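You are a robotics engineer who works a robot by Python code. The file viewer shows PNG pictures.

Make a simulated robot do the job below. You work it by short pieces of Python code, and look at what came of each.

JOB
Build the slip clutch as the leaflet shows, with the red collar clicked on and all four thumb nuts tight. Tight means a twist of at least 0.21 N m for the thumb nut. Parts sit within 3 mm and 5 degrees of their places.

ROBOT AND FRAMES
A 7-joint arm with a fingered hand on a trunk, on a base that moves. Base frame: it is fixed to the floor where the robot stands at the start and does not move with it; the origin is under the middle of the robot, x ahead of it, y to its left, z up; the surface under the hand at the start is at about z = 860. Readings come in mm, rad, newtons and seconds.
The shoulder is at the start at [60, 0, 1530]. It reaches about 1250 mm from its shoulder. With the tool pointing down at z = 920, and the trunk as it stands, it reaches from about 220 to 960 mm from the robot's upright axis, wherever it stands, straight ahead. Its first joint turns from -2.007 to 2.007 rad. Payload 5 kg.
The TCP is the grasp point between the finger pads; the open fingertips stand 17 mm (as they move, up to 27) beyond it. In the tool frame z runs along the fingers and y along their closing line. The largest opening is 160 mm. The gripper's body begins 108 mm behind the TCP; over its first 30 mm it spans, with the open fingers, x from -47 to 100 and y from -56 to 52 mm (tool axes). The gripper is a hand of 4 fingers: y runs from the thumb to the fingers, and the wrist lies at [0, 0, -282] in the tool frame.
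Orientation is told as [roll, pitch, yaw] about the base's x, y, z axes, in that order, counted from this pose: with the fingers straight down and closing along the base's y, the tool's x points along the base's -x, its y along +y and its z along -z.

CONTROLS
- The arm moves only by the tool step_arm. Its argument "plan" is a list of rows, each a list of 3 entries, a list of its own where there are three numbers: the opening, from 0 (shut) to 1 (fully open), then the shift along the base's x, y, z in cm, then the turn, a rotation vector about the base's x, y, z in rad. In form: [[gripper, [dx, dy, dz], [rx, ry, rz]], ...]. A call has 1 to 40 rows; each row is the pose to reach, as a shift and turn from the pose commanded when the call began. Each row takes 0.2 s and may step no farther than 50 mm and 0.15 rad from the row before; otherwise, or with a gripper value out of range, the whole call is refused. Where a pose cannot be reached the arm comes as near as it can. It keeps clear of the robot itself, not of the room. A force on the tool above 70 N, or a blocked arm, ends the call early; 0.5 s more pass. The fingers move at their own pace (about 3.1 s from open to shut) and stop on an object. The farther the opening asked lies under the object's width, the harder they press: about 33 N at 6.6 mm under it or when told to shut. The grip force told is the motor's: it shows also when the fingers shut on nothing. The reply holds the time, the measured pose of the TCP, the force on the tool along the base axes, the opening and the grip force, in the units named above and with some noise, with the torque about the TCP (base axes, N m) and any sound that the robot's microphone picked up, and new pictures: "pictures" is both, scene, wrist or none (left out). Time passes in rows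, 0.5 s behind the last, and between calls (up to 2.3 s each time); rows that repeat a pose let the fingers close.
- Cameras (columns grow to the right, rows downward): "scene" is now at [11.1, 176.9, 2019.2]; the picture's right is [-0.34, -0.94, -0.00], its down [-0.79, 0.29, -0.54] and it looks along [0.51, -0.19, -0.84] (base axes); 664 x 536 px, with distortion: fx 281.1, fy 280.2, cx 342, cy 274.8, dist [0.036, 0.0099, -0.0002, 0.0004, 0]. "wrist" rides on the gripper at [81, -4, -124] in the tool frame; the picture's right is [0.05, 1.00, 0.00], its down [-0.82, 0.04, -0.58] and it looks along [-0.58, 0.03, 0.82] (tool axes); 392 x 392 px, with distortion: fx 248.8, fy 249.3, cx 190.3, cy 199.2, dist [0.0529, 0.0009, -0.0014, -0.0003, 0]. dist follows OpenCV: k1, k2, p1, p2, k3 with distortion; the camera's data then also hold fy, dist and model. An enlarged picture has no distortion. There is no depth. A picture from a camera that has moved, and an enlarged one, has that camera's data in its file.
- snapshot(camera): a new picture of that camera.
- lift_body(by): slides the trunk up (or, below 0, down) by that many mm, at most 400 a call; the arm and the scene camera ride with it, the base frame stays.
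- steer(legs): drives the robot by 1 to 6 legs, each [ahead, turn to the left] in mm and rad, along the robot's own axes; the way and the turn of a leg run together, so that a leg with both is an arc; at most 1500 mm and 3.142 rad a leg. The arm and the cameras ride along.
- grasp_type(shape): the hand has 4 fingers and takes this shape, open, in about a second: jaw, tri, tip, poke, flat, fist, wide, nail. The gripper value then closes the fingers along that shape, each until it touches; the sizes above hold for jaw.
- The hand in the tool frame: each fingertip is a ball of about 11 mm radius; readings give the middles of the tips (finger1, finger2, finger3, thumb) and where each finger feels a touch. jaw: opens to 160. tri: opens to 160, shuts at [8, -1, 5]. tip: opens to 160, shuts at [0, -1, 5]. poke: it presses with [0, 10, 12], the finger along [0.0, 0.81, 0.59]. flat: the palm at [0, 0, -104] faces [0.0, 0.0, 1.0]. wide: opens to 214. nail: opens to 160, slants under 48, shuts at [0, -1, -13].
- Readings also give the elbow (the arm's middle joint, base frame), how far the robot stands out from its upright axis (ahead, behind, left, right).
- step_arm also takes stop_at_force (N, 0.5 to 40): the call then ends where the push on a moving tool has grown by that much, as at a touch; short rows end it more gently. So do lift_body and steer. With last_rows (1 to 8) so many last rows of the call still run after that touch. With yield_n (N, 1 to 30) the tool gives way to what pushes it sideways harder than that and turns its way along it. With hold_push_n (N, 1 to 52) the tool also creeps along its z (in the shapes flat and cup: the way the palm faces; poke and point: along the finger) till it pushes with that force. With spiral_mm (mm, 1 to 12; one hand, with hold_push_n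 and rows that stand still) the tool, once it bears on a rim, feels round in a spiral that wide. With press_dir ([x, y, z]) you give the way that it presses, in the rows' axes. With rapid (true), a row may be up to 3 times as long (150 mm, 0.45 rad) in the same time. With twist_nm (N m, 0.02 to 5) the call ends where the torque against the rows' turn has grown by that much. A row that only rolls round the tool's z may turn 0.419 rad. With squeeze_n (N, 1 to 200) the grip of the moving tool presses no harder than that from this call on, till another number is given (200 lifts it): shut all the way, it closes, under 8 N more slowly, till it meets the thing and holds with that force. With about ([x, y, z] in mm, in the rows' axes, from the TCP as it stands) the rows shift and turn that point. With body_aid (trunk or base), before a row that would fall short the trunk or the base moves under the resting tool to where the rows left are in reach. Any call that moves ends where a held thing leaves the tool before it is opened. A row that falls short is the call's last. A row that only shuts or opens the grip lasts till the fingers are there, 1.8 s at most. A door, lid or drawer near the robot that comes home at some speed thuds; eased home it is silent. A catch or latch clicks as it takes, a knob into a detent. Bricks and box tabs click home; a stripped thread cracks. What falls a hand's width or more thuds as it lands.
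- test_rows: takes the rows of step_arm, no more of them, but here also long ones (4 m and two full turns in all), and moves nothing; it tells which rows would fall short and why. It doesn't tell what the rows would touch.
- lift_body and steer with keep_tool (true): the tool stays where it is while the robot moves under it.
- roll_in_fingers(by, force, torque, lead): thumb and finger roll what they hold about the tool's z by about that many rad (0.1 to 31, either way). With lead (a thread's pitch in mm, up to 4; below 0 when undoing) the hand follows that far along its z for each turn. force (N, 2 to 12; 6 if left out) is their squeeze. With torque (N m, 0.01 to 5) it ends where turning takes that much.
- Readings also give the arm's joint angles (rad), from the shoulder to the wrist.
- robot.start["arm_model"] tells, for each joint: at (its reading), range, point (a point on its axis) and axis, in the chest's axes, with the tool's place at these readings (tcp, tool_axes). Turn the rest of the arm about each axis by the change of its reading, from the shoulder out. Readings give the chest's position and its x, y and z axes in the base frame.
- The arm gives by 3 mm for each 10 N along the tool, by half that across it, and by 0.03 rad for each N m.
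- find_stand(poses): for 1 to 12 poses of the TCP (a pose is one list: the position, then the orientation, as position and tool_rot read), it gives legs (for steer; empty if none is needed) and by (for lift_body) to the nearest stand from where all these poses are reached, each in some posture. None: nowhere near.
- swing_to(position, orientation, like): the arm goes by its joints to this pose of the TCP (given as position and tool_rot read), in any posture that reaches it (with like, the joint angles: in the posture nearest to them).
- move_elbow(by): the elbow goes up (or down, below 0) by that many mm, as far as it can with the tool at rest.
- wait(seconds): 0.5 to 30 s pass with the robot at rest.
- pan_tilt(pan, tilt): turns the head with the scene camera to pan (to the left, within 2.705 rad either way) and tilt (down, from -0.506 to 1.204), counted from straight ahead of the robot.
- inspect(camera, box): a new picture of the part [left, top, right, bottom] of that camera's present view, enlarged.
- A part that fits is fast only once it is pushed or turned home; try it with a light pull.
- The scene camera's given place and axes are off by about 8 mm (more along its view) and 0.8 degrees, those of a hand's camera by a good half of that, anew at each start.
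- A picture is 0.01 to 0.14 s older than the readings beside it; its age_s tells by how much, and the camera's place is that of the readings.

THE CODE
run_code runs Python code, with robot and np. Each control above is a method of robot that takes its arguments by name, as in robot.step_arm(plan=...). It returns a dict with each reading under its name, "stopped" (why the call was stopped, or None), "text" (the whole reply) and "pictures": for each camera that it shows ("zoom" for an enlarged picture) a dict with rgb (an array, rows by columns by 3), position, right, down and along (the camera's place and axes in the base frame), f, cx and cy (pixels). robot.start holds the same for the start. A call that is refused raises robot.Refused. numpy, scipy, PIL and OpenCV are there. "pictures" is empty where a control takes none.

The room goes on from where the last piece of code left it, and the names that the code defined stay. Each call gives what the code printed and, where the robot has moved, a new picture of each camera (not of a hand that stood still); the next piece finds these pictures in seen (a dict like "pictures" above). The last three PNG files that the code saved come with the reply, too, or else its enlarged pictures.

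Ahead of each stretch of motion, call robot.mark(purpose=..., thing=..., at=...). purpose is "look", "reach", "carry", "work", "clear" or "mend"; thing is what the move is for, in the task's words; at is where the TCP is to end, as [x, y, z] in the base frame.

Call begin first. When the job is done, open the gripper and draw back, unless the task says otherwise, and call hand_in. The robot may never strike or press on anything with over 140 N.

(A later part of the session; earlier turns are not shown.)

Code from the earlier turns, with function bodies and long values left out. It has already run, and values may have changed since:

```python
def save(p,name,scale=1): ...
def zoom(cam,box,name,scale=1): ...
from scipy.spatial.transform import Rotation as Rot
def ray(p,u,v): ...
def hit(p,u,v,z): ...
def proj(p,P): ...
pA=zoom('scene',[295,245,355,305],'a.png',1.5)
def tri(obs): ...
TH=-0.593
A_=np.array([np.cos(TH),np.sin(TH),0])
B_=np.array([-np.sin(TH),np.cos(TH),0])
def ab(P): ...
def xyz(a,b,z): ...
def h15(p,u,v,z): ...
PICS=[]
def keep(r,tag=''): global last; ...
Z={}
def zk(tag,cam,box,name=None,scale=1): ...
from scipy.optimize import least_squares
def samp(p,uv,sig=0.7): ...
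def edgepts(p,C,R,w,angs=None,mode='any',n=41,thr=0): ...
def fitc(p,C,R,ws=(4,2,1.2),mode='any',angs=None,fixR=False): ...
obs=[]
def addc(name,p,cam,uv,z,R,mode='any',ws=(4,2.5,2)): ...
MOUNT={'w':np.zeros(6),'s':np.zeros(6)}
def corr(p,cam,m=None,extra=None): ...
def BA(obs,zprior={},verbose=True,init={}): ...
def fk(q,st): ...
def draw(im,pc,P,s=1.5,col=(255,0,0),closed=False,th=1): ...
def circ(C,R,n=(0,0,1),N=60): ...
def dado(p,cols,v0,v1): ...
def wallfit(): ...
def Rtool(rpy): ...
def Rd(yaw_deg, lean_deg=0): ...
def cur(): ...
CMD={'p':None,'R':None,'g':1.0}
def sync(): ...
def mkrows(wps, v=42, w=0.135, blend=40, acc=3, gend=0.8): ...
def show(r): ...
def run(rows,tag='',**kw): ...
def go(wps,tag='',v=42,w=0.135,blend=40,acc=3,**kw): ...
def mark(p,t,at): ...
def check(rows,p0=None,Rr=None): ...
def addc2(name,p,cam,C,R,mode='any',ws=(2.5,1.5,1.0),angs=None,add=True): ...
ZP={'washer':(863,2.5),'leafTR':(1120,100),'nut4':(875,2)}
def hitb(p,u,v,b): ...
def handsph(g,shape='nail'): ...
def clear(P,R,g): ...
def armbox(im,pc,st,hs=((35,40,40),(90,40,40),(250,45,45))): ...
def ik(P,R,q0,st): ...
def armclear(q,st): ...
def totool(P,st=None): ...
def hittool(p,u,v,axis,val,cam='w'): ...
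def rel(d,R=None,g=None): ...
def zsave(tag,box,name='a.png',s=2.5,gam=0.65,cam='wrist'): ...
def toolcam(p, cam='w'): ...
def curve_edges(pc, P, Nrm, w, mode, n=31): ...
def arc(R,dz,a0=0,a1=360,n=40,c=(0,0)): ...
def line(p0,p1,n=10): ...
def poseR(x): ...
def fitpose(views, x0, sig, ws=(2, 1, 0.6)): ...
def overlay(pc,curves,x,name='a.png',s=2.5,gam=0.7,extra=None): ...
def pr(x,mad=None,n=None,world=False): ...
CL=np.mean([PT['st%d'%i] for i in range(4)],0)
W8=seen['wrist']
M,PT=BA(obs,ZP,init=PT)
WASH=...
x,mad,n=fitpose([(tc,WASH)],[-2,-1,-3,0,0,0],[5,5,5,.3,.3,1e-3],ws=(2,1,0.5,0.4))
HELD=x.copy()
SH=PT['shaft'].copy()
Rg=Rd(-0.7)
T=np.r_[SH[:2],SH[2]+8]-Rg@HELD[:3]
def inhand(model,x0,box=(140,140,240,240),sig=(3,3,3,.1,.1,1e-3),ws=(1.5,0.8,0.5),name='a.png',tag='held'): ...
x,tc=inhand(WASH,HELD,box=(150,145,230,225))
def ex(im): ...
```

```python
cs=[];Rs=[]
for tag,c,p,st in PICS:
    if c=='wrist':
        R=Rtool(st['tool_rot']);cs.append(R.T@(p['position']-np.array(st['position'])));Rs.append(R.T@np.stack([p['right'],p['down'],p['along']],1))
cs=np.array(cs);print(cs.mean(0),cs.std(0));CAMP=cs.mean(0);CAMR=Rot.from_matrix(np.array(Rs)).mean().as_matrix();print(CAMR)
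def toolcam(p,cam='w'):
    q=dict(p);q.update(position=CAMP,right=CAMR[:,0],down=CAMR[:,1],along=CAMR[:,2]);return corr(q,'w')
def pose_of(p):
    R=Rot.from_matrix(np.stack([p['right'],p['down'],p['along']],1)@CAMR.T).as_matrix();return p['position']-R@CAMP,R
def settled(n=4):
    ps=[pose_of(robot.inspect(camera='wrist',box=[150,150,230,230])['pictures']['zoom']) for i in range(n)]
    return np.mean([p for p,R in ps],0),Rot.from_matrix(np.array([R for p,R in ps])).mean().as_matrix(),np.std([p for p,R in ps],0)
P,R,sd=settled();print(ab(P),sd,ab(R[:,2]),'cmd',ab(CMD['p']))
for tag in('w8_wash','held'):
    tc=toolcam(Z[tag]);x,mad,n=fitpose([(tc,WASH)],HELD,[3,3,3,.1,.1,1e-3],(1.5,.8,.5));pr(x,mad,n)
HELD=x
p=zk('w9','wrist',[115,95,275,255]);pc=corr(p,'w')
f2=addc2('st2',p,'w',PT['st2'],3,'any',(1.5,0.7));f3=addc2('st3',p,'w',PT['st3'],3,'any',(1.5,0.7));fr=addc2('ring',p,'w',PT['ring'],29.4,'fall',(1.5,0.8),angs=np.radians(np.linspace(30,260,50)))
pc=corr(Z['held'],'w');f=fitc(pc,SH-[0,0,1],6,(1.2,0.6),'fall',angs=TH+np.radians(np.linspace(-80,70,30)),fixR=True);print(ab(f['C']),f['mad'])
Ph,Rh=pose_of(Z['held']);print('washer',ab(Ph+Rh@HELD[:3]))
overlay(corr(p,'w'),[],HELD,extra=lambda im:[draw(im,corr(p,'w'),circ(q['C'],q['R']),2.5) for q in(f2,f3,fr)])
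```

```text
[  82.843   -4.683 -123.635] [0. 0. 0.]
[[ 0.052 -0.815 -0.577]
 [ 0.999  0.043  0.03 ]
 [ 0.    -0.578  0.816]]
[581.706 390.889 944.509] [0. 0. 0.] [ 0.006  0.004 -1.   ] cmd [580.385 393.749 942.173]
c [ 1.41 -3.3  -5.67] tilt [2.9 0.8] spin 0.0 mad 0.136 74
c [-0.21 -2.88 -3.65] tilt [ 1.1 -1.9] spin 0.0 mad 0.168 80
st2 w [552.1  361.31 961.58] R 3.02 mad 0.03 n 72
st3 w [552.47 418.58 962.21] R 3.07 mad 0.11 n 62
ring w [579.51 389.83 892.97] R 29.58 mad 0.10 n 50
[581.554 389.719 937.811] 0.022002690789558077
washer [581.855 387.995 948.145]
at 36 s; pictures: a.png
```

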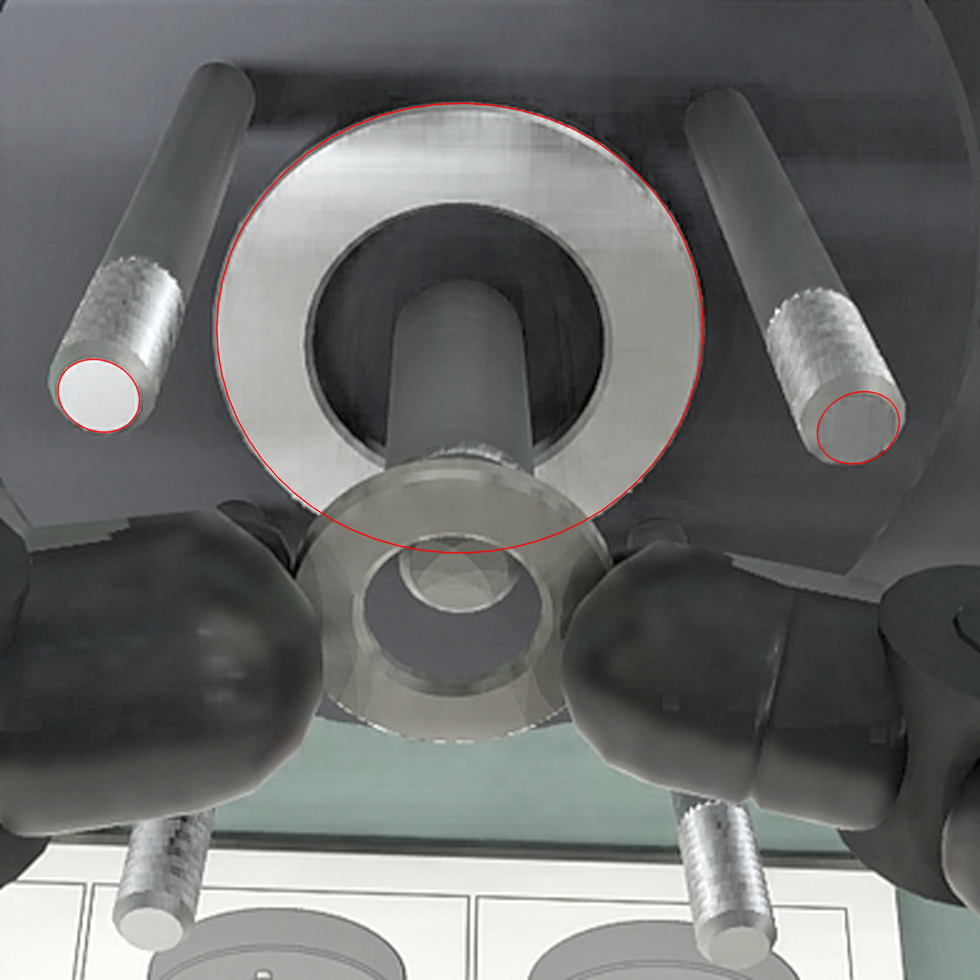

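```python
cs=[];Rs=[];seenk=set()
for tag,p in Z.items():
    if p['cam']=='wrist':
        k=tuple(np.round(p['position'],2))
        if k in seenk: continue
        seenk.add(k);st=p['state'];R=Rtool(st['tool_rot']);c=R.T@(p['position']-np.array(st['position']));Rr=R.T@np.stack([p['right'],p['down'],p['along']],1)
        cs.append(c);Rs.append(Rr);print(tag,c.round(1),(Rot.from_matrix(Rr@CAMR.T).as_rotvec()*1000).round(1))
CAMP=np.median(cs,0);CAMR=Rot.from_matrix(np.array(Rs)).mean().as_matrix();print(CAMP)
def score(views,x,sig):
    R=poseR(x);tot=0;n=0
    for pc,curves in views:
        P=np.vstack([c[0] for c in curves]);N=np.vstack([c[1] for c in curves])
        Pw=x[:3]+P@R.T;u=proj(pc,Pw);t=proj(pc,Pw+0.1*np.cross(R[:,2],N@R.T))-u;t/=np.linalg.norm(t,axis=1)[:,None];nn=np.c_[t[:,1],-t[:,0]]
        g=np.linalg.norm(samp(pc,u+nn*sig*0.7,sig)-samp(pc,u-nn*sig*0.7,sig),axis=1);tot+=np.sqrt(g+1).sum();n+=len(g)
    return tot/n
def coarse(views,x0,rng=3,step=0.5,spins=(0,),sig=2.0):
    best=[]
    for s in spins:
        for dx in np.arange(-rng,rng+.01,step):
            for dy in np.arange(-rng,rng+.01,step):
                x=np.array(x0,float)+[dx,dy,0,0,0,s];best.append((score(views,x,sig),x))
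    return max(best,key=lambda t:t[0])[1]
WASH=[(P,N,'any') for P,N,m in WASH]
for tag in('w7','w8_wash','held'):
    tc=toolcam(Z[tag]);x=coarse([(tc,WASH)],[0,-2,-4.5,0,0,0]);x,mad,n=fitpose([(tc,WASH)],x,[3,3,3,.1,.1,1e-3],(.6,.4,.3));pr(x,mad,n)
HELD=x;overlay(tc,WASH,x)
print('shaft in tool',(lambda PR:PR[1].T@(f['C']-PR[0]))(pose_of(Z['held'])))
```

```text
d1_w1 [  81.3   -3.6 -123.6] [0.6 1.4 0.6]
w2_wash [  81.1   -5.4 -125.9] [0.4 0.6 2.8]
w3_wash [  83.3   -3.7 -123.9] [-0.7  1.3  1.3]
w4_wash [  81.3   -4.2 -125.4] [-0.   2.1 -1.3]
w5_wash [  80.7   -5.2 -124.9] [-1.6 -0.9 -1.3]
w6_wash [  79.9   -4.4 -124.5] [1.3 2.  0.8]
w7 [  79.7   -4.9 -126. ] [-0.2  0.3  0.4]
w8 [  81.5   -6.  -124.5] [-1.8  0.4 -1.1]
held [  81.5   -4.6 -124.1] [-1.4  1.7  1.5]
[  81.259   -4.58  -124.549]
c [-0.18 -2.33 -4.48] tilt [-2.2 -0.3] spin 0.0 mad 0.032 100
c [-0.35 -2.2  -4.59] tilt [-1.9 -0.3] spin 0.0 mad 0.042 101
c [-0.06 -1.87 -4.89] tilt [-0.5 -0.1] spin 0.0 mad 0.074 91
shaft in tool [-1.277 -1.082  5.858]
at 36 s; pictures: a.png
```

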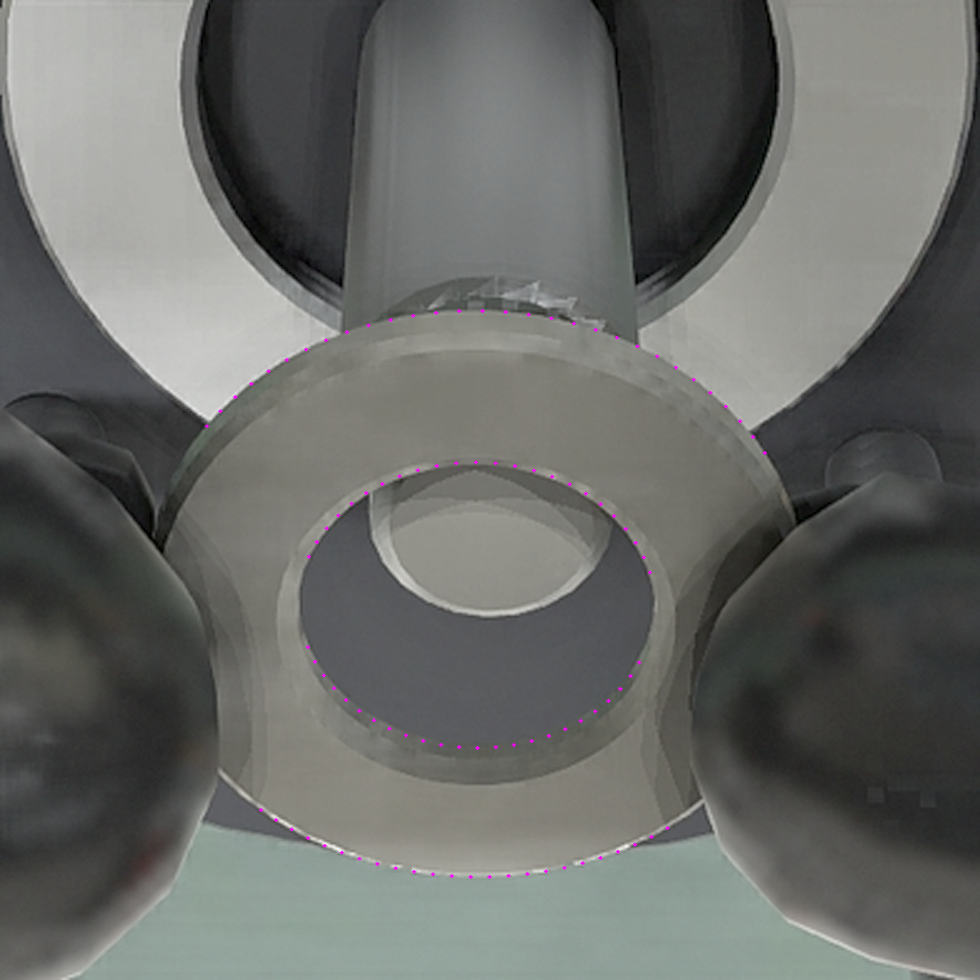

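```python
def down(dab,dz,first=3,step=5,g=None,rot=(0,0,0),slow=0,slowstep=1.5):
    # sideways correction (a,b) within the first mm, then straight down by dz
    g=CMD['g'] if g is None else g; d=xyz(dab[0],dab[1],0)/10
    zs=[first]; 
    while zs[-1]<dz-1e-6: zs.append(min(dz,zs[-1]+(step if zs[-1]<dz-slow-1e-6 else slowstep),(dz-slow) if zs[-1]<dz-slow-1e-6 else 1e9))
    return [[g,[float(d[0]),float(d[1]),-float(z)/10],[float(v) for v in rot]] for z in zs]
def run(rows,tag='',**kw):
    r=keep(robot.step_arm(plan=rows,**kw),tag)
    if r['stopped'] or any(k in kw for k in('hold_push_n','yield_n')):
        P2,R2=pose_of(robot.snapshot(camera='wrist')['pictures']['wrist']);CMD['p']=(np.array(r['position'])+P2)/2;CMD['R']=Rtool(r['tool_rot'])
    else:
        CMD['p']=CMD['p']+np.array(rows[-1][1])*10; CMD['R']=Rot.from_rotvec(rows[-1][2]).as_matrix()@CMD['R']
    CMD['g']=rows[-1][0]; show(r); return r
CMD['p']=xyz(580.3,390.85,944.3);CMD['R']=Rtool(last['tool_rot'])
mark('carry','white washer',xyz(580.5,392,894))
r=run(down((0.3,1.1),51,first=2),'w_slide',stop_at_force=2.5)
p=zsave('w10',[130,130,250,250])
```

```text
t 37.5 stop: stopped in row 6: the force on the tool changed by as much as was asked; the commanded pose now lies on the row's line, as far along as the tool got | ab [582.9 392.7 928.3] yaw -0.6 zaxis [ 0.008  0.002 -1.   ] F [0.1 1.  0.4] T [-0.02 -0.03  0.02] w 19.2 gf 5.1 q [ 0.09  0.57  0.23  2.37 -0.53  0.24 -0.96] elbow [ 442.  326. 1646.]
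    fingertips: [[29.8, 99.9, 1.4], [0.7, 19.2, -11.0], [-30.2, 105.1, 1.3], [0.5, -24.4, -13.7]]
    touch: [-, [-1.5, 12.9, -2.4], -, [-1.1, -15.9, -3.9]]
    joints allow a turn about the tool's z of: [5.585, -2.793]
    stopped in row 6: the force on the tool changed by as much as was asked; the commanded pose now lies on the row's line, as far along as the tool got
at 37 s; pictures: scene, wrist, a.png
```

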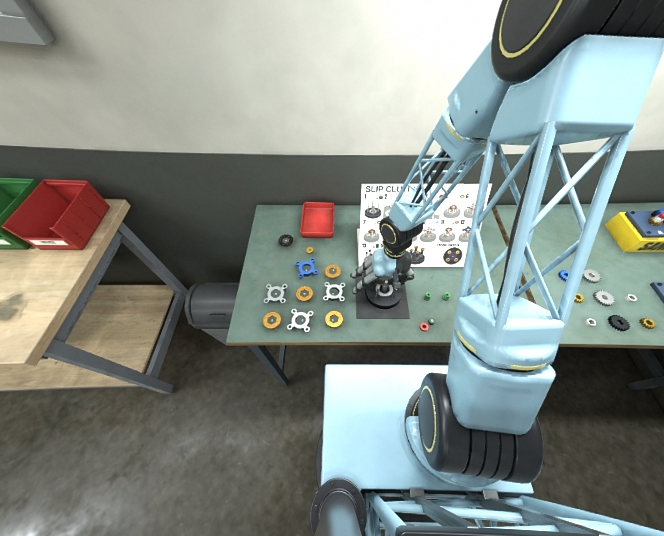

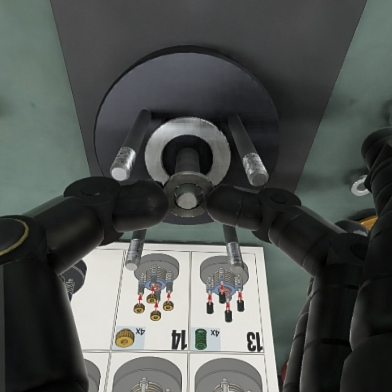

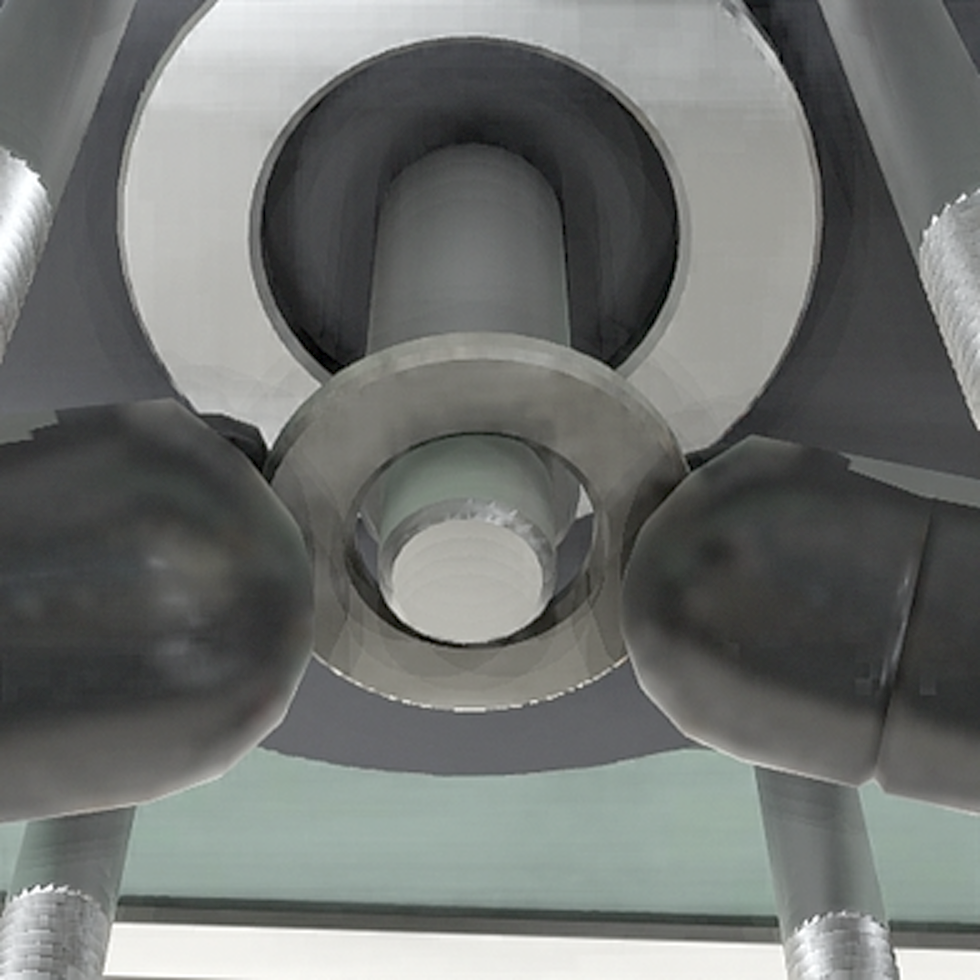

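```python
p=zk('w10b','wrist',[100,105,280,285])
SQ=40/np.sqrt(2)
def studs(which=(0,1,2,3),mode='any'):
    c=[(SQ,SQ),(SQ,-SQ),(-SQ,-SQ),(-SQ,SQ)];return [(*arc(3.0,0,n=24,c=c[i]),mode) for i in which]
for tag,wh in(('w8_st',(2,3)),('w9',(0,1,2,3)),('w10b',(0,1,2,3))):
    pc=corr(Z[tag],'w');mod=studs(wh)
    x=coarse([(pc,mod)],np.r_[CL[:2],962,0,0,TH-0.013],rng=2,step=0.4,sig=1.0);x,mad,n=fitpose([(pc,mod)],x,[3,3,3,1e-4,1e-4,.02],(.7,.4,.3));pr(x,mad,n,True)
    # heights of ring and shaft tip, taken as lying on the same axis
    for nm,z0,R_,angs,mode in(('ring',893,29.5,np.linspace(40,320,60),'fall'),('ringin',893,18.7,np.linspace(50,310,60),'rise'),('tip',939,5,np.linspace(0,360,40),'any')):
        f=fitc(pc,np.r_[x[:2],z0],R_,(1.5,0.6) if nm!='tip' else (0.7,0.4),mode,TH+np.radians(angs))
        o=pc['position'];d=f['C']-o;t=((x[:2]-o[:2])@d[:2])/(d[:2]@d[:2]);Q=o+t*d
        print('   ',nm,'dz %.1f R %.2f side %.2f mad %.2f'%(Q[2]-x[2],f['R']*t,np.linalg.norm(Q[:2]-x[:2]),f['mad']))
overlay(pc,mod,x);XB=x
tc=toolcam(Z['w10']);xw=coarse([(tc,WASH)],HELD);xw,mad,n=fitpose([(tc,WASH)],xw,[3,3,3,.1,.1,1e-3],(.6,.4,.3));pr(xw,mad,n);overlay(tc,WASH,xw,'b.png')
Ph,Rh=pose_of(p);print('tcp',ab(Ph),'washer',ab(Ph+Rh@xw[:3]))
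```

```text
c [579.99 390.36 962.58] tilt [ 0. -0.] spin -1.0 mad 0.048 41
    ring dz -71.6 R 29.76 side 0.36 mad 0.16
    ringin dz -71.4 R 18.44 side 0.39 mad 0.07
    tip dz -23.0 R 5.11 side 0.07 mad 0.06
c [580.02 389.56 962.96] tilt [0. 0.] spin -0.7 mad 0.034 88
    ring dz -70.7 R 29.88 side 0.20 mad 0.08
    ringin dz -70.6 R 18.39 side 0.39 mad 0.08
    tip dz -23.4 R 5.07 side 0.10 mad 0.15
c [580.23 390.43 963.08] tilt [0. 0.] spin -0.6 mad 0.04 90
    ring dz -71.0 R 29.94 side 0.04 mad 0.10
    ringin dz -70.8 R 18.42 side 0.49 mad 0.09
    tip dz -24.2 R 4.92 side 0.07 mad 0.15
c [-0.38 -2.24 -4.82] tilt [ 1.9 -1.1] spin 0.0 mad 0.05 88
tcp [582.008 393.386 928.323] washer [582.327 391.135 933.142]
at 37 s; pictures: a.png, b.png
```

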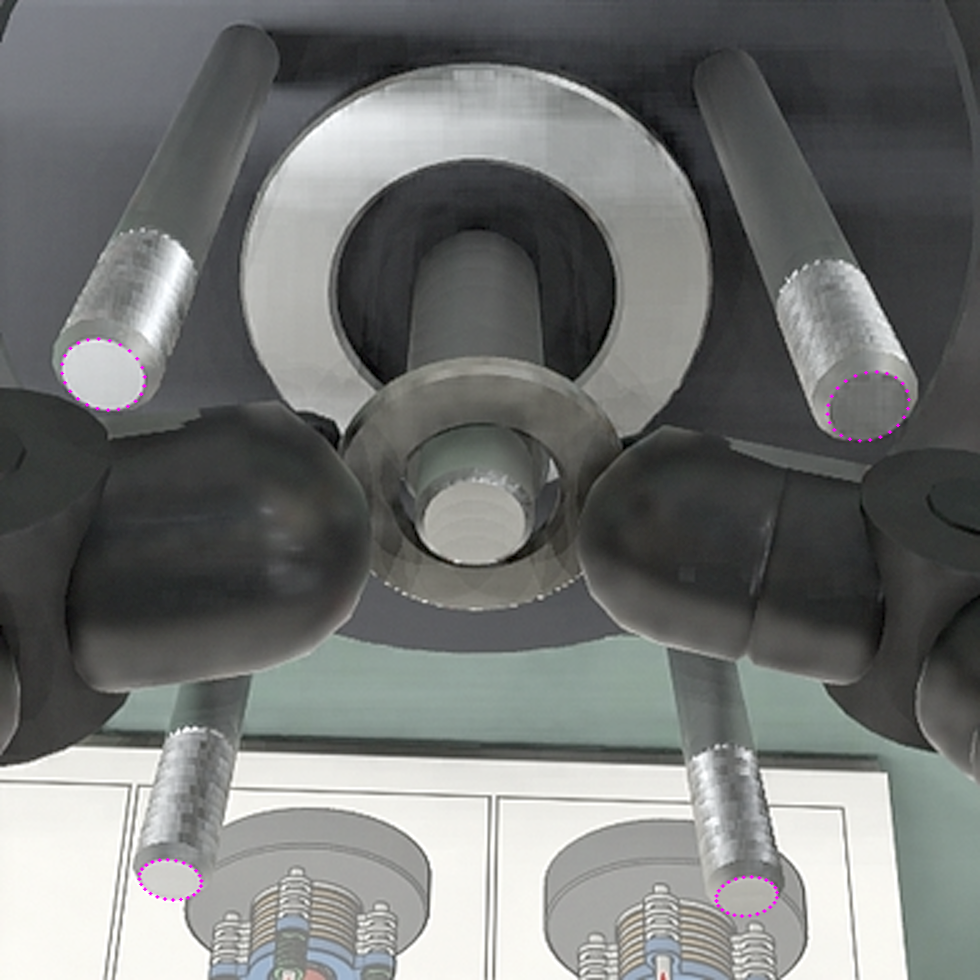

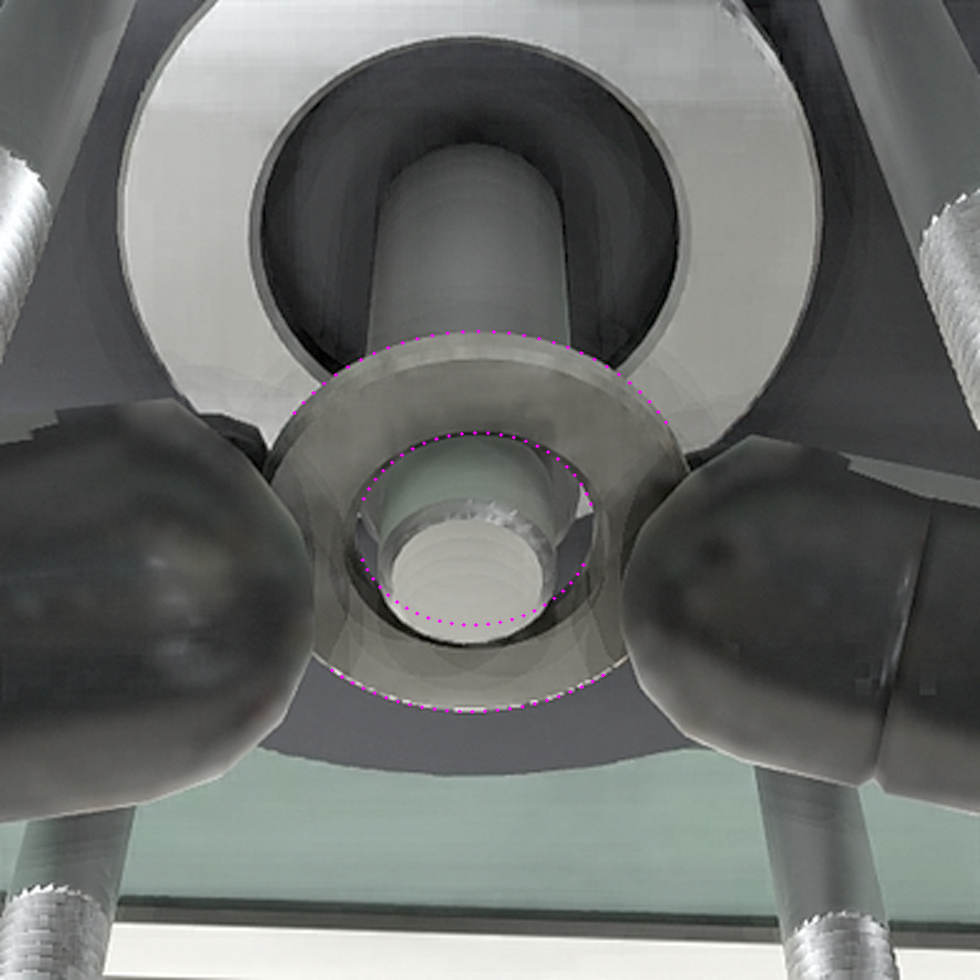

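```python
BASE=np.r_[xyz(580.1,390.1,962.9),0,0,TH-0.013]
BMOD=studs()
def basefit(which=(0,1,2,3),box=(90,90,300,300),name=None,ring=False):
    p=zk('bf','wrist',box);pc=corr(p,'w');mod=studs(which)
    if ring: mod=mod+[(*arc(29.9,-70.9,100,260,30),'any')]
    x=coarse([(pc,mod)],BASE,rng=2.4,step=0.4,sig=1.0);x,mad,n=fitpose([(pc,mod)],x,[3,3,2,1e-4,1e-4,.01],(.7,.4,.3));pr(x,mad,n,True)
    if name: overlay(pc,mod,x,name)
    return x,pose_of(p)
mark('carry','white washer',xyz(580.3,392.3,894))
r=run(down((-2.1,-0.7),35,first=0.0,step=3.5),'w_slide2',stop_at_force=2.5)
p=zsave('w11',[130,130,250,250])
```

```text
t 38.6 stop: stopped in row 3: the force on the tool changed by as much as was asked; the commanded pose now lies on the row's line, as far along as the tool got | ab [579.  392.4 926.5] yaw -0.6 zaxis [ 0.008  0.002 -1.   ] F [ 1.1 -0.2  0.2] T [0.02 0.   0.02] w 19.1 gf 5.4 q [ 0.08  0.57  0.22  2.38 -0.53  0.23 -0.95] elbow [ 445.  329. 1646.]
    fingertips: [[29.8, 99.9, 1.4], [0.7, 19.2, -11.0], [-30.2, 105.1, 1.3], [0.5, -24.4, -13.7]]
    touch: [-, [0.9, 12.7, -2.8], -, [0.2, -16.3, -3.9]]
    joints allow a turn about the tool's z of: [5.585, -2.793]
    stopped in row 3: the force on the tool changed by as much as was asked; the commanded pose now lies on the row's line, as far along as the tool got
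at 39 s; pictures: scene, wrist, a.png
```

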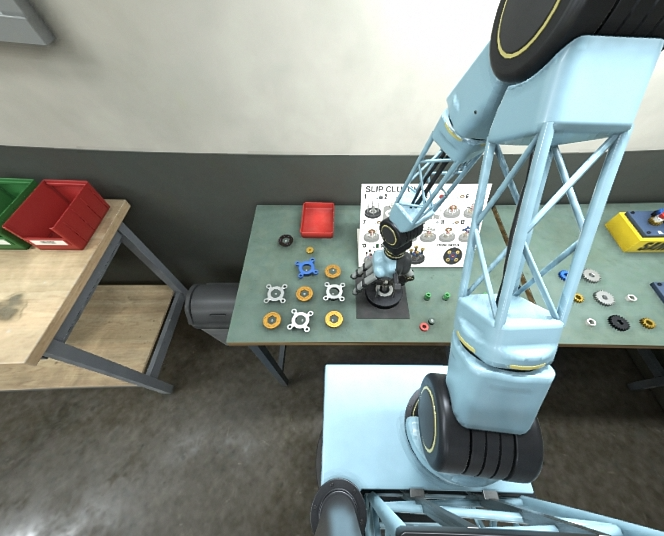

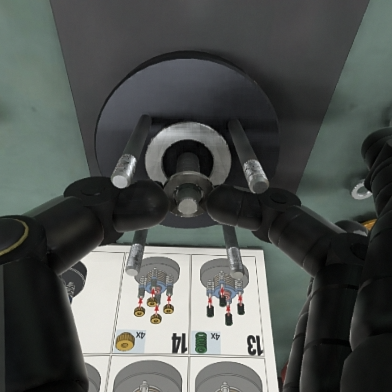

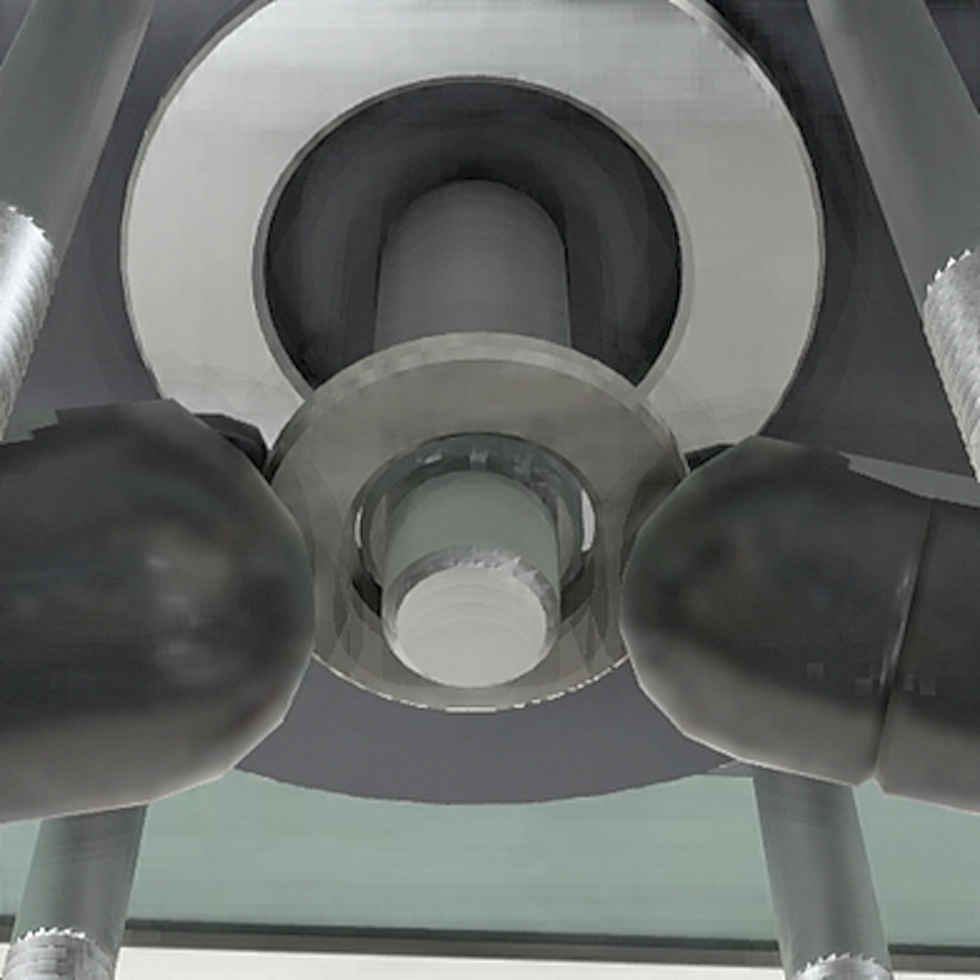

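```python
xb,(Ph,Rh)=basefit()
tc=toolcam(Z['w11']);xw,mad,n=fitpose([(tc,WASH[:3])],xw,[3,3,3,.1,.1,1e-3],(.6,.4,.3));pr(xw,mad,n)
print('tcp',ab(Ph),'washer',ab(Ph+Rh@xw[:3]),'off',ab(Ph+Rh@xw[:3]-xb[:3]))
```

```text
c [579.49 390.63 962.6 ] tilt [0. 0.] spin -0.7 mad 0.055 89
c [-0.15 -2.24 -5.26] tilt [ 2.2 -0.7] spin 0.0 mad 0.033 74
tcp [578.713 393.235 926.15 ] washer [578.797 390.984 931.401] off [ -0.694   0.35  -31.201]
at 39 s; pictures: 095_zoom.png
```

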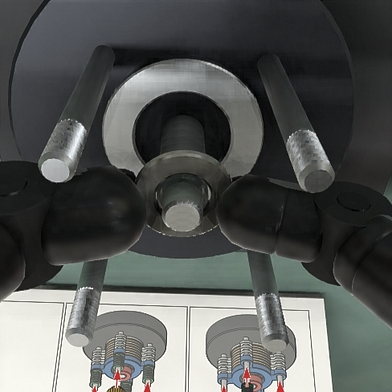

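```python
r=run(down((0.7,-0.35),33,first=0.5,step=4),'w_slide3',stop_at_force=5)
p=zsave('w12',[130,130,250,250])
```

```text
t 41.0 stop: None | ab [580.5 391.2 893.5] yaw -0.6 zaxis [ 0.008  0.002 -1.   ] F [-0.  -0.1 -0.7] T [-0.01  0.02  0.  ] w 18.2 gf 5.0 q [ 0.02  0.64  0.14  2.37 -0.56  0.16 -0.92] elbow [ 474.  345. 1622.]
    fingertips: [[29.8, 99.9, 1.4], [0.7, 19.2, -11.0], [-30.2, 105.1, 1.3], [-0.7, -24.1, -13.5]]
    touch: [-, [0.3, 14.1, -3.1], -, [0.3, -15.5, -2.8]]
    joints allow a turn about the tool's z of: [5.76, -2.793]
at 41 s; pictures: scene, wrist, a.png
```

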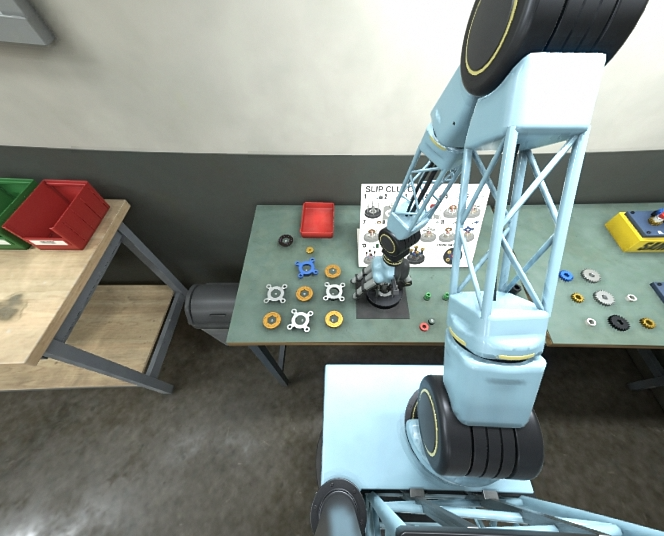

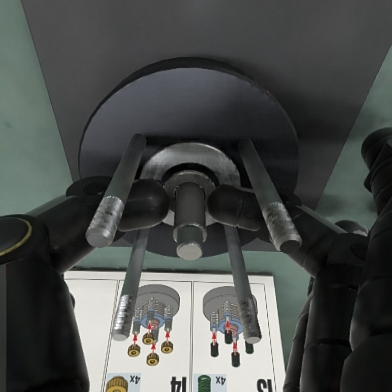

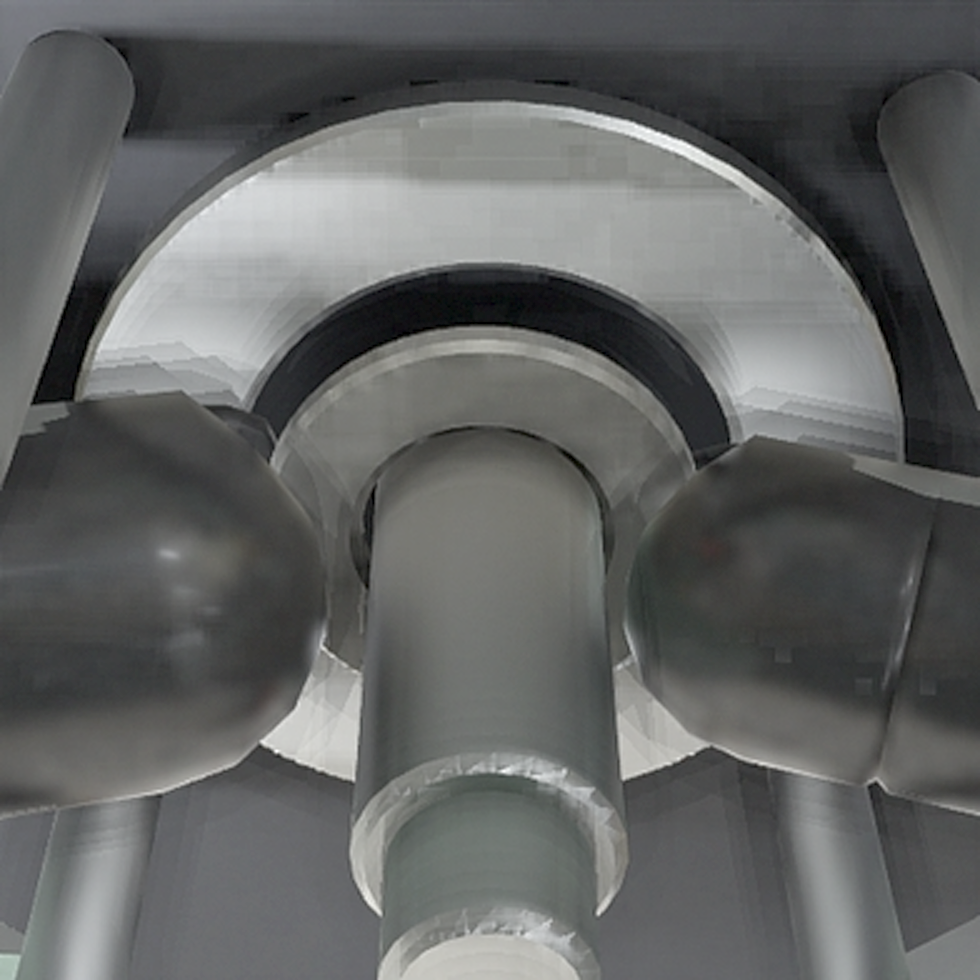

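```python
pc=corr(Z['w2_hub'],'w')
top=[(412,309),(503,399),(481,514),(368,546),(276,463),(296,344)];bot={0:(432,235),1:(517,317),5:(323,267)}
for i,uv in bot.items():
    B=hit(pc,uv[0]/2,uv[1]/2,861);o,d=ray(pc,top[i][0]/2,top[i][1]/2);t=((B-o)[:2]@d[:2])/(d[:2]@d[:2]);print(ab(B),ab(o+t*d))
ps=corr(Z['s3_mid'],'s')
fw=fitc(pc,hit(pc,389/2,432/2,897),9.2,(1,0.6),'rise');fs=fitc(ps,hit(ps,906/1.5,225/1.5,897),9.2,(1.5,1),'rise');print(ab(fw['C']),fw['R'],ab(fs['C']),fs['R'])
X,e=tri([(pc,fw['uv']),(ps,fs['uv'])]);print(ab(X),e)
T=np.array([ab(hit(pc,u/2,v/2,X[2]-1)) for u,v in top]);c=T.mean(0);print(c,np.linalg.norm(T-c,axis=1),np.degrees(np.arctan2(T[:,1]-c[1],T[:,0]-c[0])))
HUB=X
ps=corr(Z['s3_base'],'s');
for z in(868,870,872):
    for tag in('s3_mid',):
        ps=corr(Z[tag],'s');f=fitc(ps,hit(ps,104/1.5,576/1.5,z),12.5,(2,1),(1,-0.5,-0.5),TH+np.radians(np.linspace(-80,80,30)));print(z,ab(f['C']),f['R'])
```

```text
[564.519 -59.894 861.   ] [564.483 -60.022 896.352]
[574.942 -48.43  861.   ] [574.906 -48.666 897.451]
[569.182 -74.733 861.   ] [569.223 -74.63  896.428]
[579.798 -63.372 897.   ] 9.225064189263437 [578.926 -64.741 897.   ] 9.101252186843693
[578.635 -63.427 898.686] [0.6291462962376777, 0.6291462962377682]
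[579.313 -63.088 897.686] [15.53  15.113 15.555 15.453 15.322 15.464] [ 168.219  107.242   48.036  -11.826  -72.475 -132.55 ]
868 [448.557 267.635 868.   ] 13.7859162095714
870 [447.722 268.269 870.   ] 13.785144568244007
872 [446.961 268.915 872.   ] 13.724622641587299
at 41 s; pictures: none, as the robot has not moved
```

```python
OBST={'sp1':(558.6,238.7,10.5,886),'sp2':(557.8,173.6,10.5,886),'sp3':(557,108.5,10.5,886),'sp4':(556.3,43.4,10.5,886),'nut1':(491.2,-10.1,14,875),'nut2':(477.6,120.1,14,875),'nut3':(779,666,14,875),'nut4':(931.5,319.5,14,875),
 'puckW':(468.2,239.8,11,872),'collar':(447.5,268.3,14,871),'hub':(579.2,-63.2,16,899),'base':(580.1,390.1,66,889),'shaft':(580.1,390.1,9,940),
 'D1':(477,771,30,877),'D2':(477,565,30,877),'D3':(575,670,30,877),'D4':(667,570,30,877),'P1':(576,770,49,877),'P2':(474,679,49,877),'P3':(580,564,49,877),'B':(680,668,49,880),'K':(816,757,30,877)}
for i in range(4): OBST['st%d'%i]=(*ab(BASE[:3]+poseR(BASE)@np.array([[SQ,SQ,0],[SQ,-SQ,0],[-SQ,-SQ,0],[-SQ,SQ,0]][i]))[:2],4,963)
def handsph(g,shape=None):
    shape=shape or last['shape'];w=g*80;S=[]
    def seg(a,b,r,n=6):
        for t in np.linspace(0,1,n): S.append(np.r_[np.array(a)*(1-t)+np.array(b)*t,r])
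    for x in(-30,30): seg((x,42,-100),(x,122,-12),12);seg((x,42,-100),(x,100,2),12)
    zt=-13 if(shape=='nail' and g<0.3) else 5
    seg((0,40,-100),(0,max(w+18,52),-45),12);seg((0,max(w+18,52),-45),(0,w+10.5,zt),10.5)
    seg((0,-45,-110),(0,-max(w+22,55),-45),14);seg((0,-max(w+22,55),-45),(0,-w-13,zt-1),12.7)
    for x in(-25,25):
        for y in(-30,28):
            for z in(-125,-155): S.append([x,y,z,27])
    S+= [[81,-4,-124,23],[-45,-10,-130,16],[-45,-10,-155,16],[0,0,-282,56]];seg((0,0,-170),(0,0,-250),45,4)
    return np.array(S,float)
def obst(P,R,g,skip=(),shape=None):
    S=handsph(g,shape);C=(P+S[:,:3]@R.T);C=np.c_[C@A_,C@B_,C[:,2]];out=[]
    for n,(a,b,r,z) in OBST.items():
        if n in skip: continue
        out.append((float((np.hypot((np.hypot(C[:,0]-a,C[:,1]-b)-r).clip(0),(C[:,2]-z).clip(0))-S[:,3]).min()),n))
    return min(out)
def fullcheck(rows,skip=(),p0=None,Rr=None,quiet=False):
    p0=CMD['p'] if p0 is None else p0;Rr=CMD['R'] if Rr is None else Rr;o=[];c=[]
    for x in rows:
        P=p0+np.array(x[1])*10;R=Rot.from_rotvec(x[2]).as_matrix()@Rr;o.append(obst(P,R,x[0],skip));c.append(clear(P,R,x[0]))
    c=np.array(c);m=min(o)
    print('rows',len(rows),'nearest part %.0f %s (row %d)'%(m[0],m[1],o.index(m)),'leaflet/wall/table',c.min(0).round(0));return min(m[0],c[:,:2].min())
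Rg=Rd(-72);HG=np.r_[HUB[:2],0]+Rg@np.array([0,1.0,0]);HG[2]=877
print(obst(HG,Rg,0.17,('hub',)),clear(HG,Rg,0.17))
a0=ab(CMD['p'])
mark('clear','white washer',xyz(a0[0],a0[1],985))
r=run([[0.25,[0,0,0],[0,0,0]]],'w_open')
wps=[(xyz(a0[0],a0[1],1005),None,0.26),(xyz(560,120,990),Rd(-45),0.275),(np.r_[HG[:2],945],Rg,0.275),(np.r_[HG[:2],915],Rg,0.275)]
rows=mkrows(wps,blend=30);fullcheck(rows,('base','shaft'))
p=zsave('w13',[130,130,250,250])
```

```text
(62.0858623676456, 'nut1') [np.float64(37.139965779714224), np.float64(307.3797194899121), np.float64(3.0)]
t 42.9 stop: None | ab [580.4 391.4 893.6] yaw -0.6 zaxis [ 0.008  0.002 -1.   ] F [ 0.1 -0.  -0.6] T [ 0.04 -0.01  0.01] w 38.5 gf 0.0 q [ 0.02  0.64  0.14  2.37 -0.56  0.16 -0.92] elbow [ 473.  344. 1625.]
    mean force: [0.13, -0.05, -0.03]
    fingertips: [[30.6, 119.8, -10.7], [-0.2, 30.0, -10.9], [-30.1, 123.9, -15.5], [0.1, -32.6, -13.5]]
    joints allow a turn about the tool's z of: [5.76, -2.793]
rows 16 nearest part 11 st2 (row 0) leaflet/wall/table [ 42. 307.  33.]
at 43 s; pictures: scene, wrist, a.png
```

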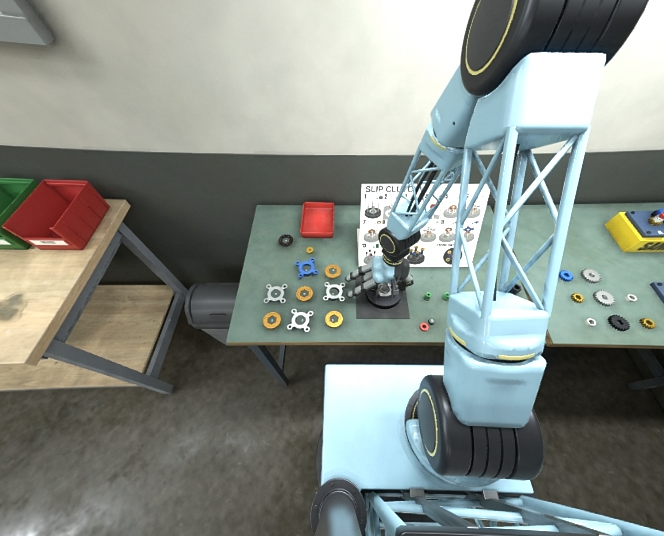

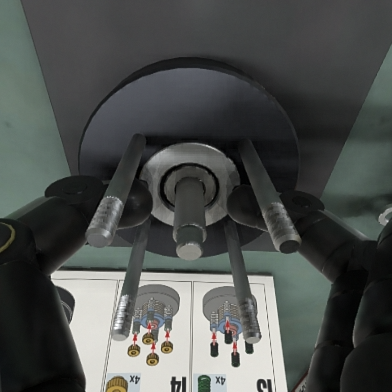

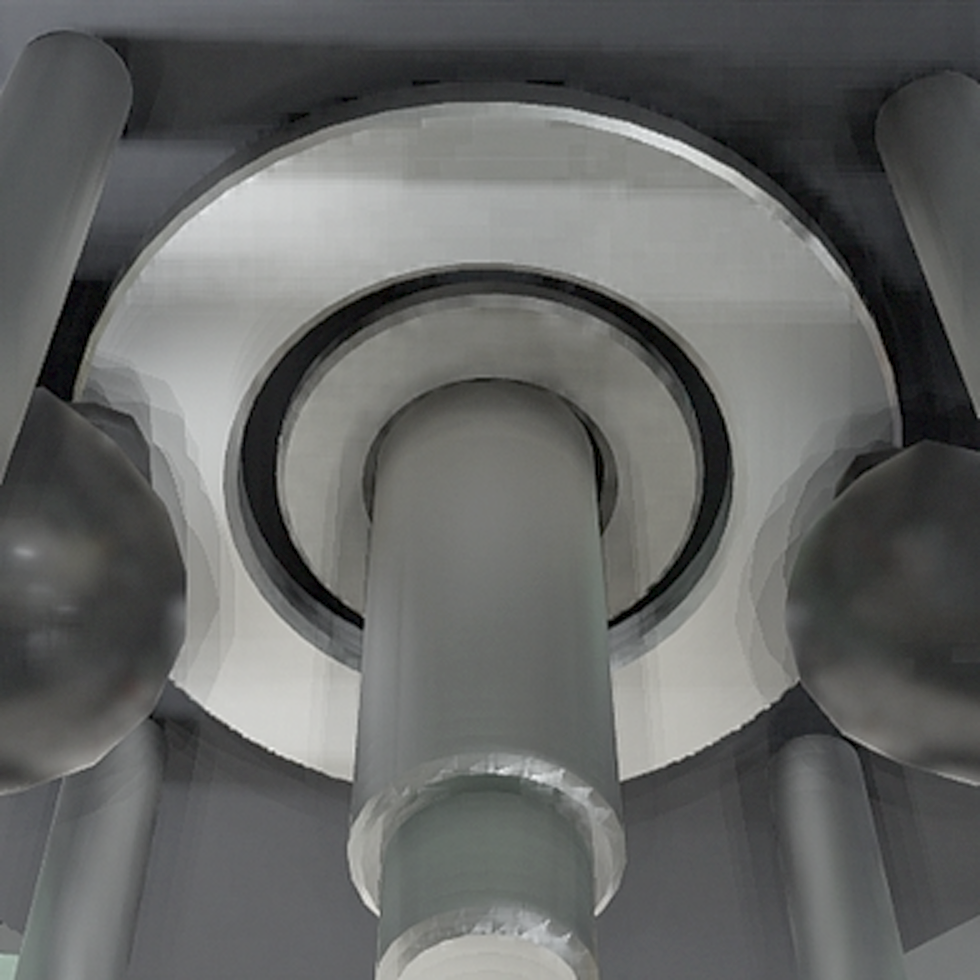

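```python
CMD['p']=xyz(580.45,391.3,893.5)
rows=mkrows(wps,blend=30)
mark('reach','hex hub',wps[-1][0]);r=run(rows,'hub_pre')
p=zsave('h1',[135,110,245,220])
```

```text
t 46.7 stop: None | ab [578.9 -63.3 916. ] yaw -71.9 zaxis [-0.     0.001 -1.   ] F [-0.9  0.  -0.2] T [-0.   -0.05  0.  ] w 41.7 gf 0.0 q [ 0.81  0.73  0.09  1.97 -0.13  0.45 -0.96] elbow [ 387.   81. 1593.]
    fingertips: [[30.3, 125.3, -14.6], [-0.1, 32.0, -10.3], [-30.6, 124.5, -15.1], [0.4, -34.4, -13.6]]
    joints allow a turn about the tool's z of: [5.061, -2.793]
at 47 s; pictures: scene, wrist, a.png
```

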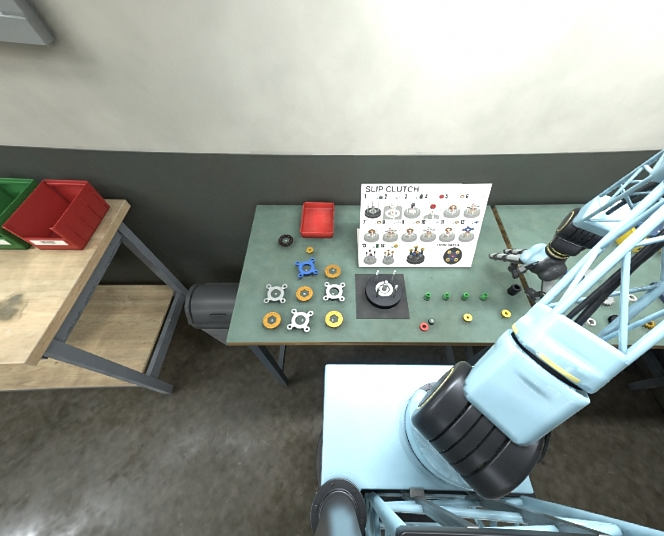

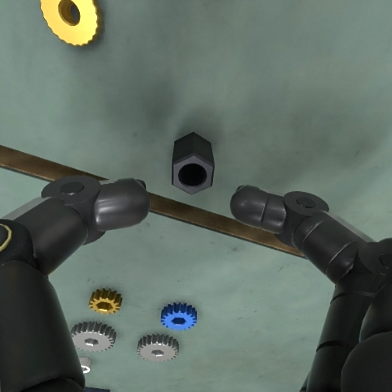

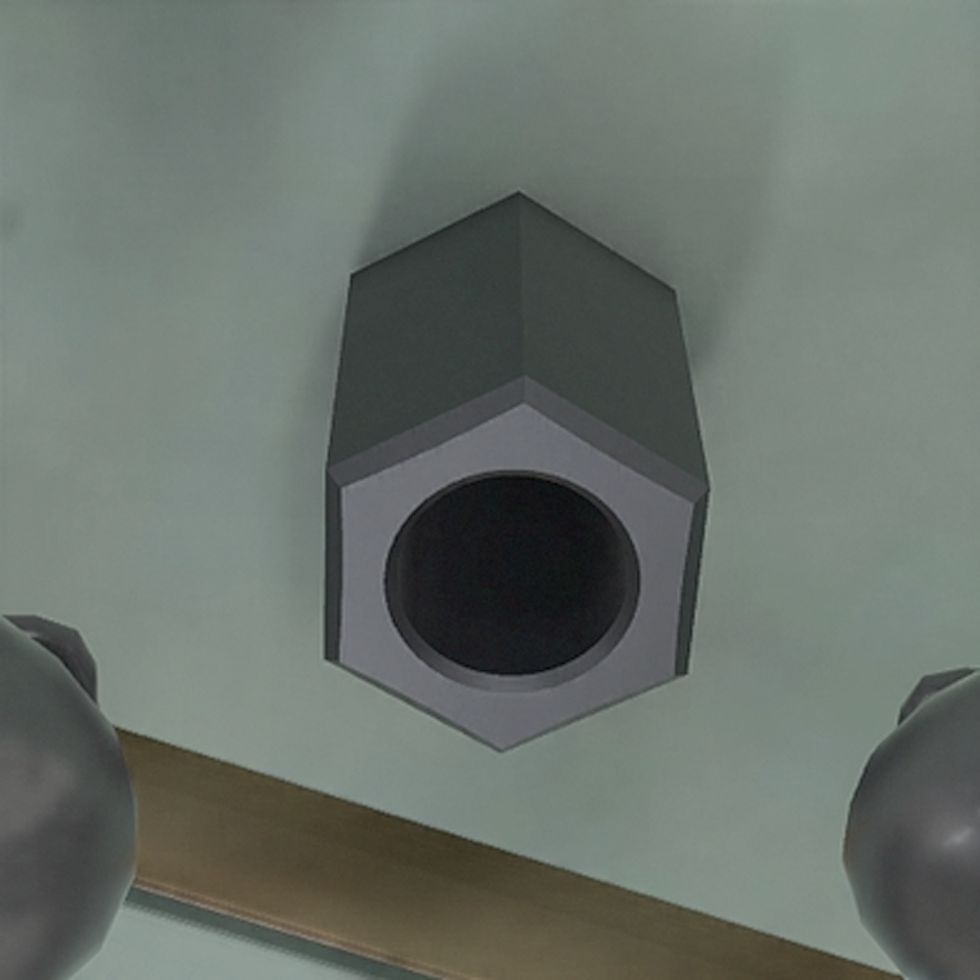

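```python
p=Z['h1'];pc=corr(p,'w')
top=np.array([(527,375),(709,489),(689,674),(502,752),(324,659),(328,471)])/2.5-0.3;bot=np.array([(520,191),(675,291),(351,274)])/2.5-0.3
def hexp(c,Rr,sp,z): t=sp+np.arange(6)*np.pi/3;return np.c_[c[0]+Rr*np.cos(t),c[1]+Rr*np.sin(t),np.full(6,z)]
def f(x): return np.r_[(proj(pc,hexp(x[:2],x[2],x[3],x[4])[[0,5,4,3,2,1]])-top).ravel(),(proj(pc,hexp(x[:2],x[2],x[3],861)[[0,5,1]])-bot).ravel()]
s=least_squares(f,[HUB[0],HUB[1],15.5,TH+np.radians(108),897.5]);print(ab(np.r_[s.x[:2],s.x[4]]),s.x[2],np.degrees(s.x[3]-TH),np.abs(s.fun).max())
fh=fitc(pc,np.r_[s.x[:2],s.x[4]+1],9.2,(.8,.4),'rise');print(ab(fh['C']),fh['R'])
Ph,Rh=pose_of(p);print('tool',Rh.T@(np.r_[s.x[:2],s.x[4]]-Ph),'tcp',ab(Ph))
HR=s.x[2];HH=s.x[4]-861;HOFF=Rh.T@(np.r_[s.x[:2],s.x[4]]-Ph)
```

```text
[580.012 -63.    896.836] 15.763746716276613 108.12286312954988 0.6157490713589766
[579.995 -63.215 897.836] 9.34217518019459
tool [-0.321  0.533 19.507] tcp [579.442 -62.9   916.344]
at 47 s; pictures: none, as the robot has not moved
```

```python
CMD['p']=xyz(579.2,-63.1,916.1)
d=CMD['R']@np.array([-0.3,1.1,0]);T=CMD['p']+d;T[2]=877
mark('reach','hex hub',T)
rows=mkrows([(T,None,0.25)],v=16,acc=2);rows.append([0,rows[-1][1],rows[-1][2]])
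r=run(rows,'hub_grip',squeeze_n=12)
p=zsave('h2',[135,110,245,220])
```

```text
t 49.0 stop: None | ab [581.3 -64.1 875.7] yaw -71.9 zaxis [-0.     0.001 -1.   ] F [-0.7 -0.1 -0.3] T [0.04 0.01 0.03] w 23.0 gf 11.9 q [ 0.8   0.8   0.08  1.95 -0.14  0.4  -0.94] elbow [ 408.   71. 1564.]
    fingertips: [[29.4, 120.2, -11.2], [0.2, 19.8, -12.5], [-30.0, 120.9, -11.5], [0.3, -25.6, -14.0]]
    touch: [-, [0.2, 11.0, -11.9], -, [0.4, -15.9, -14.7]]
    joints allow a turn about the tool's z of: [5.061, -2.967]
at 49 s; pictures: scene, wrist, a.png
```

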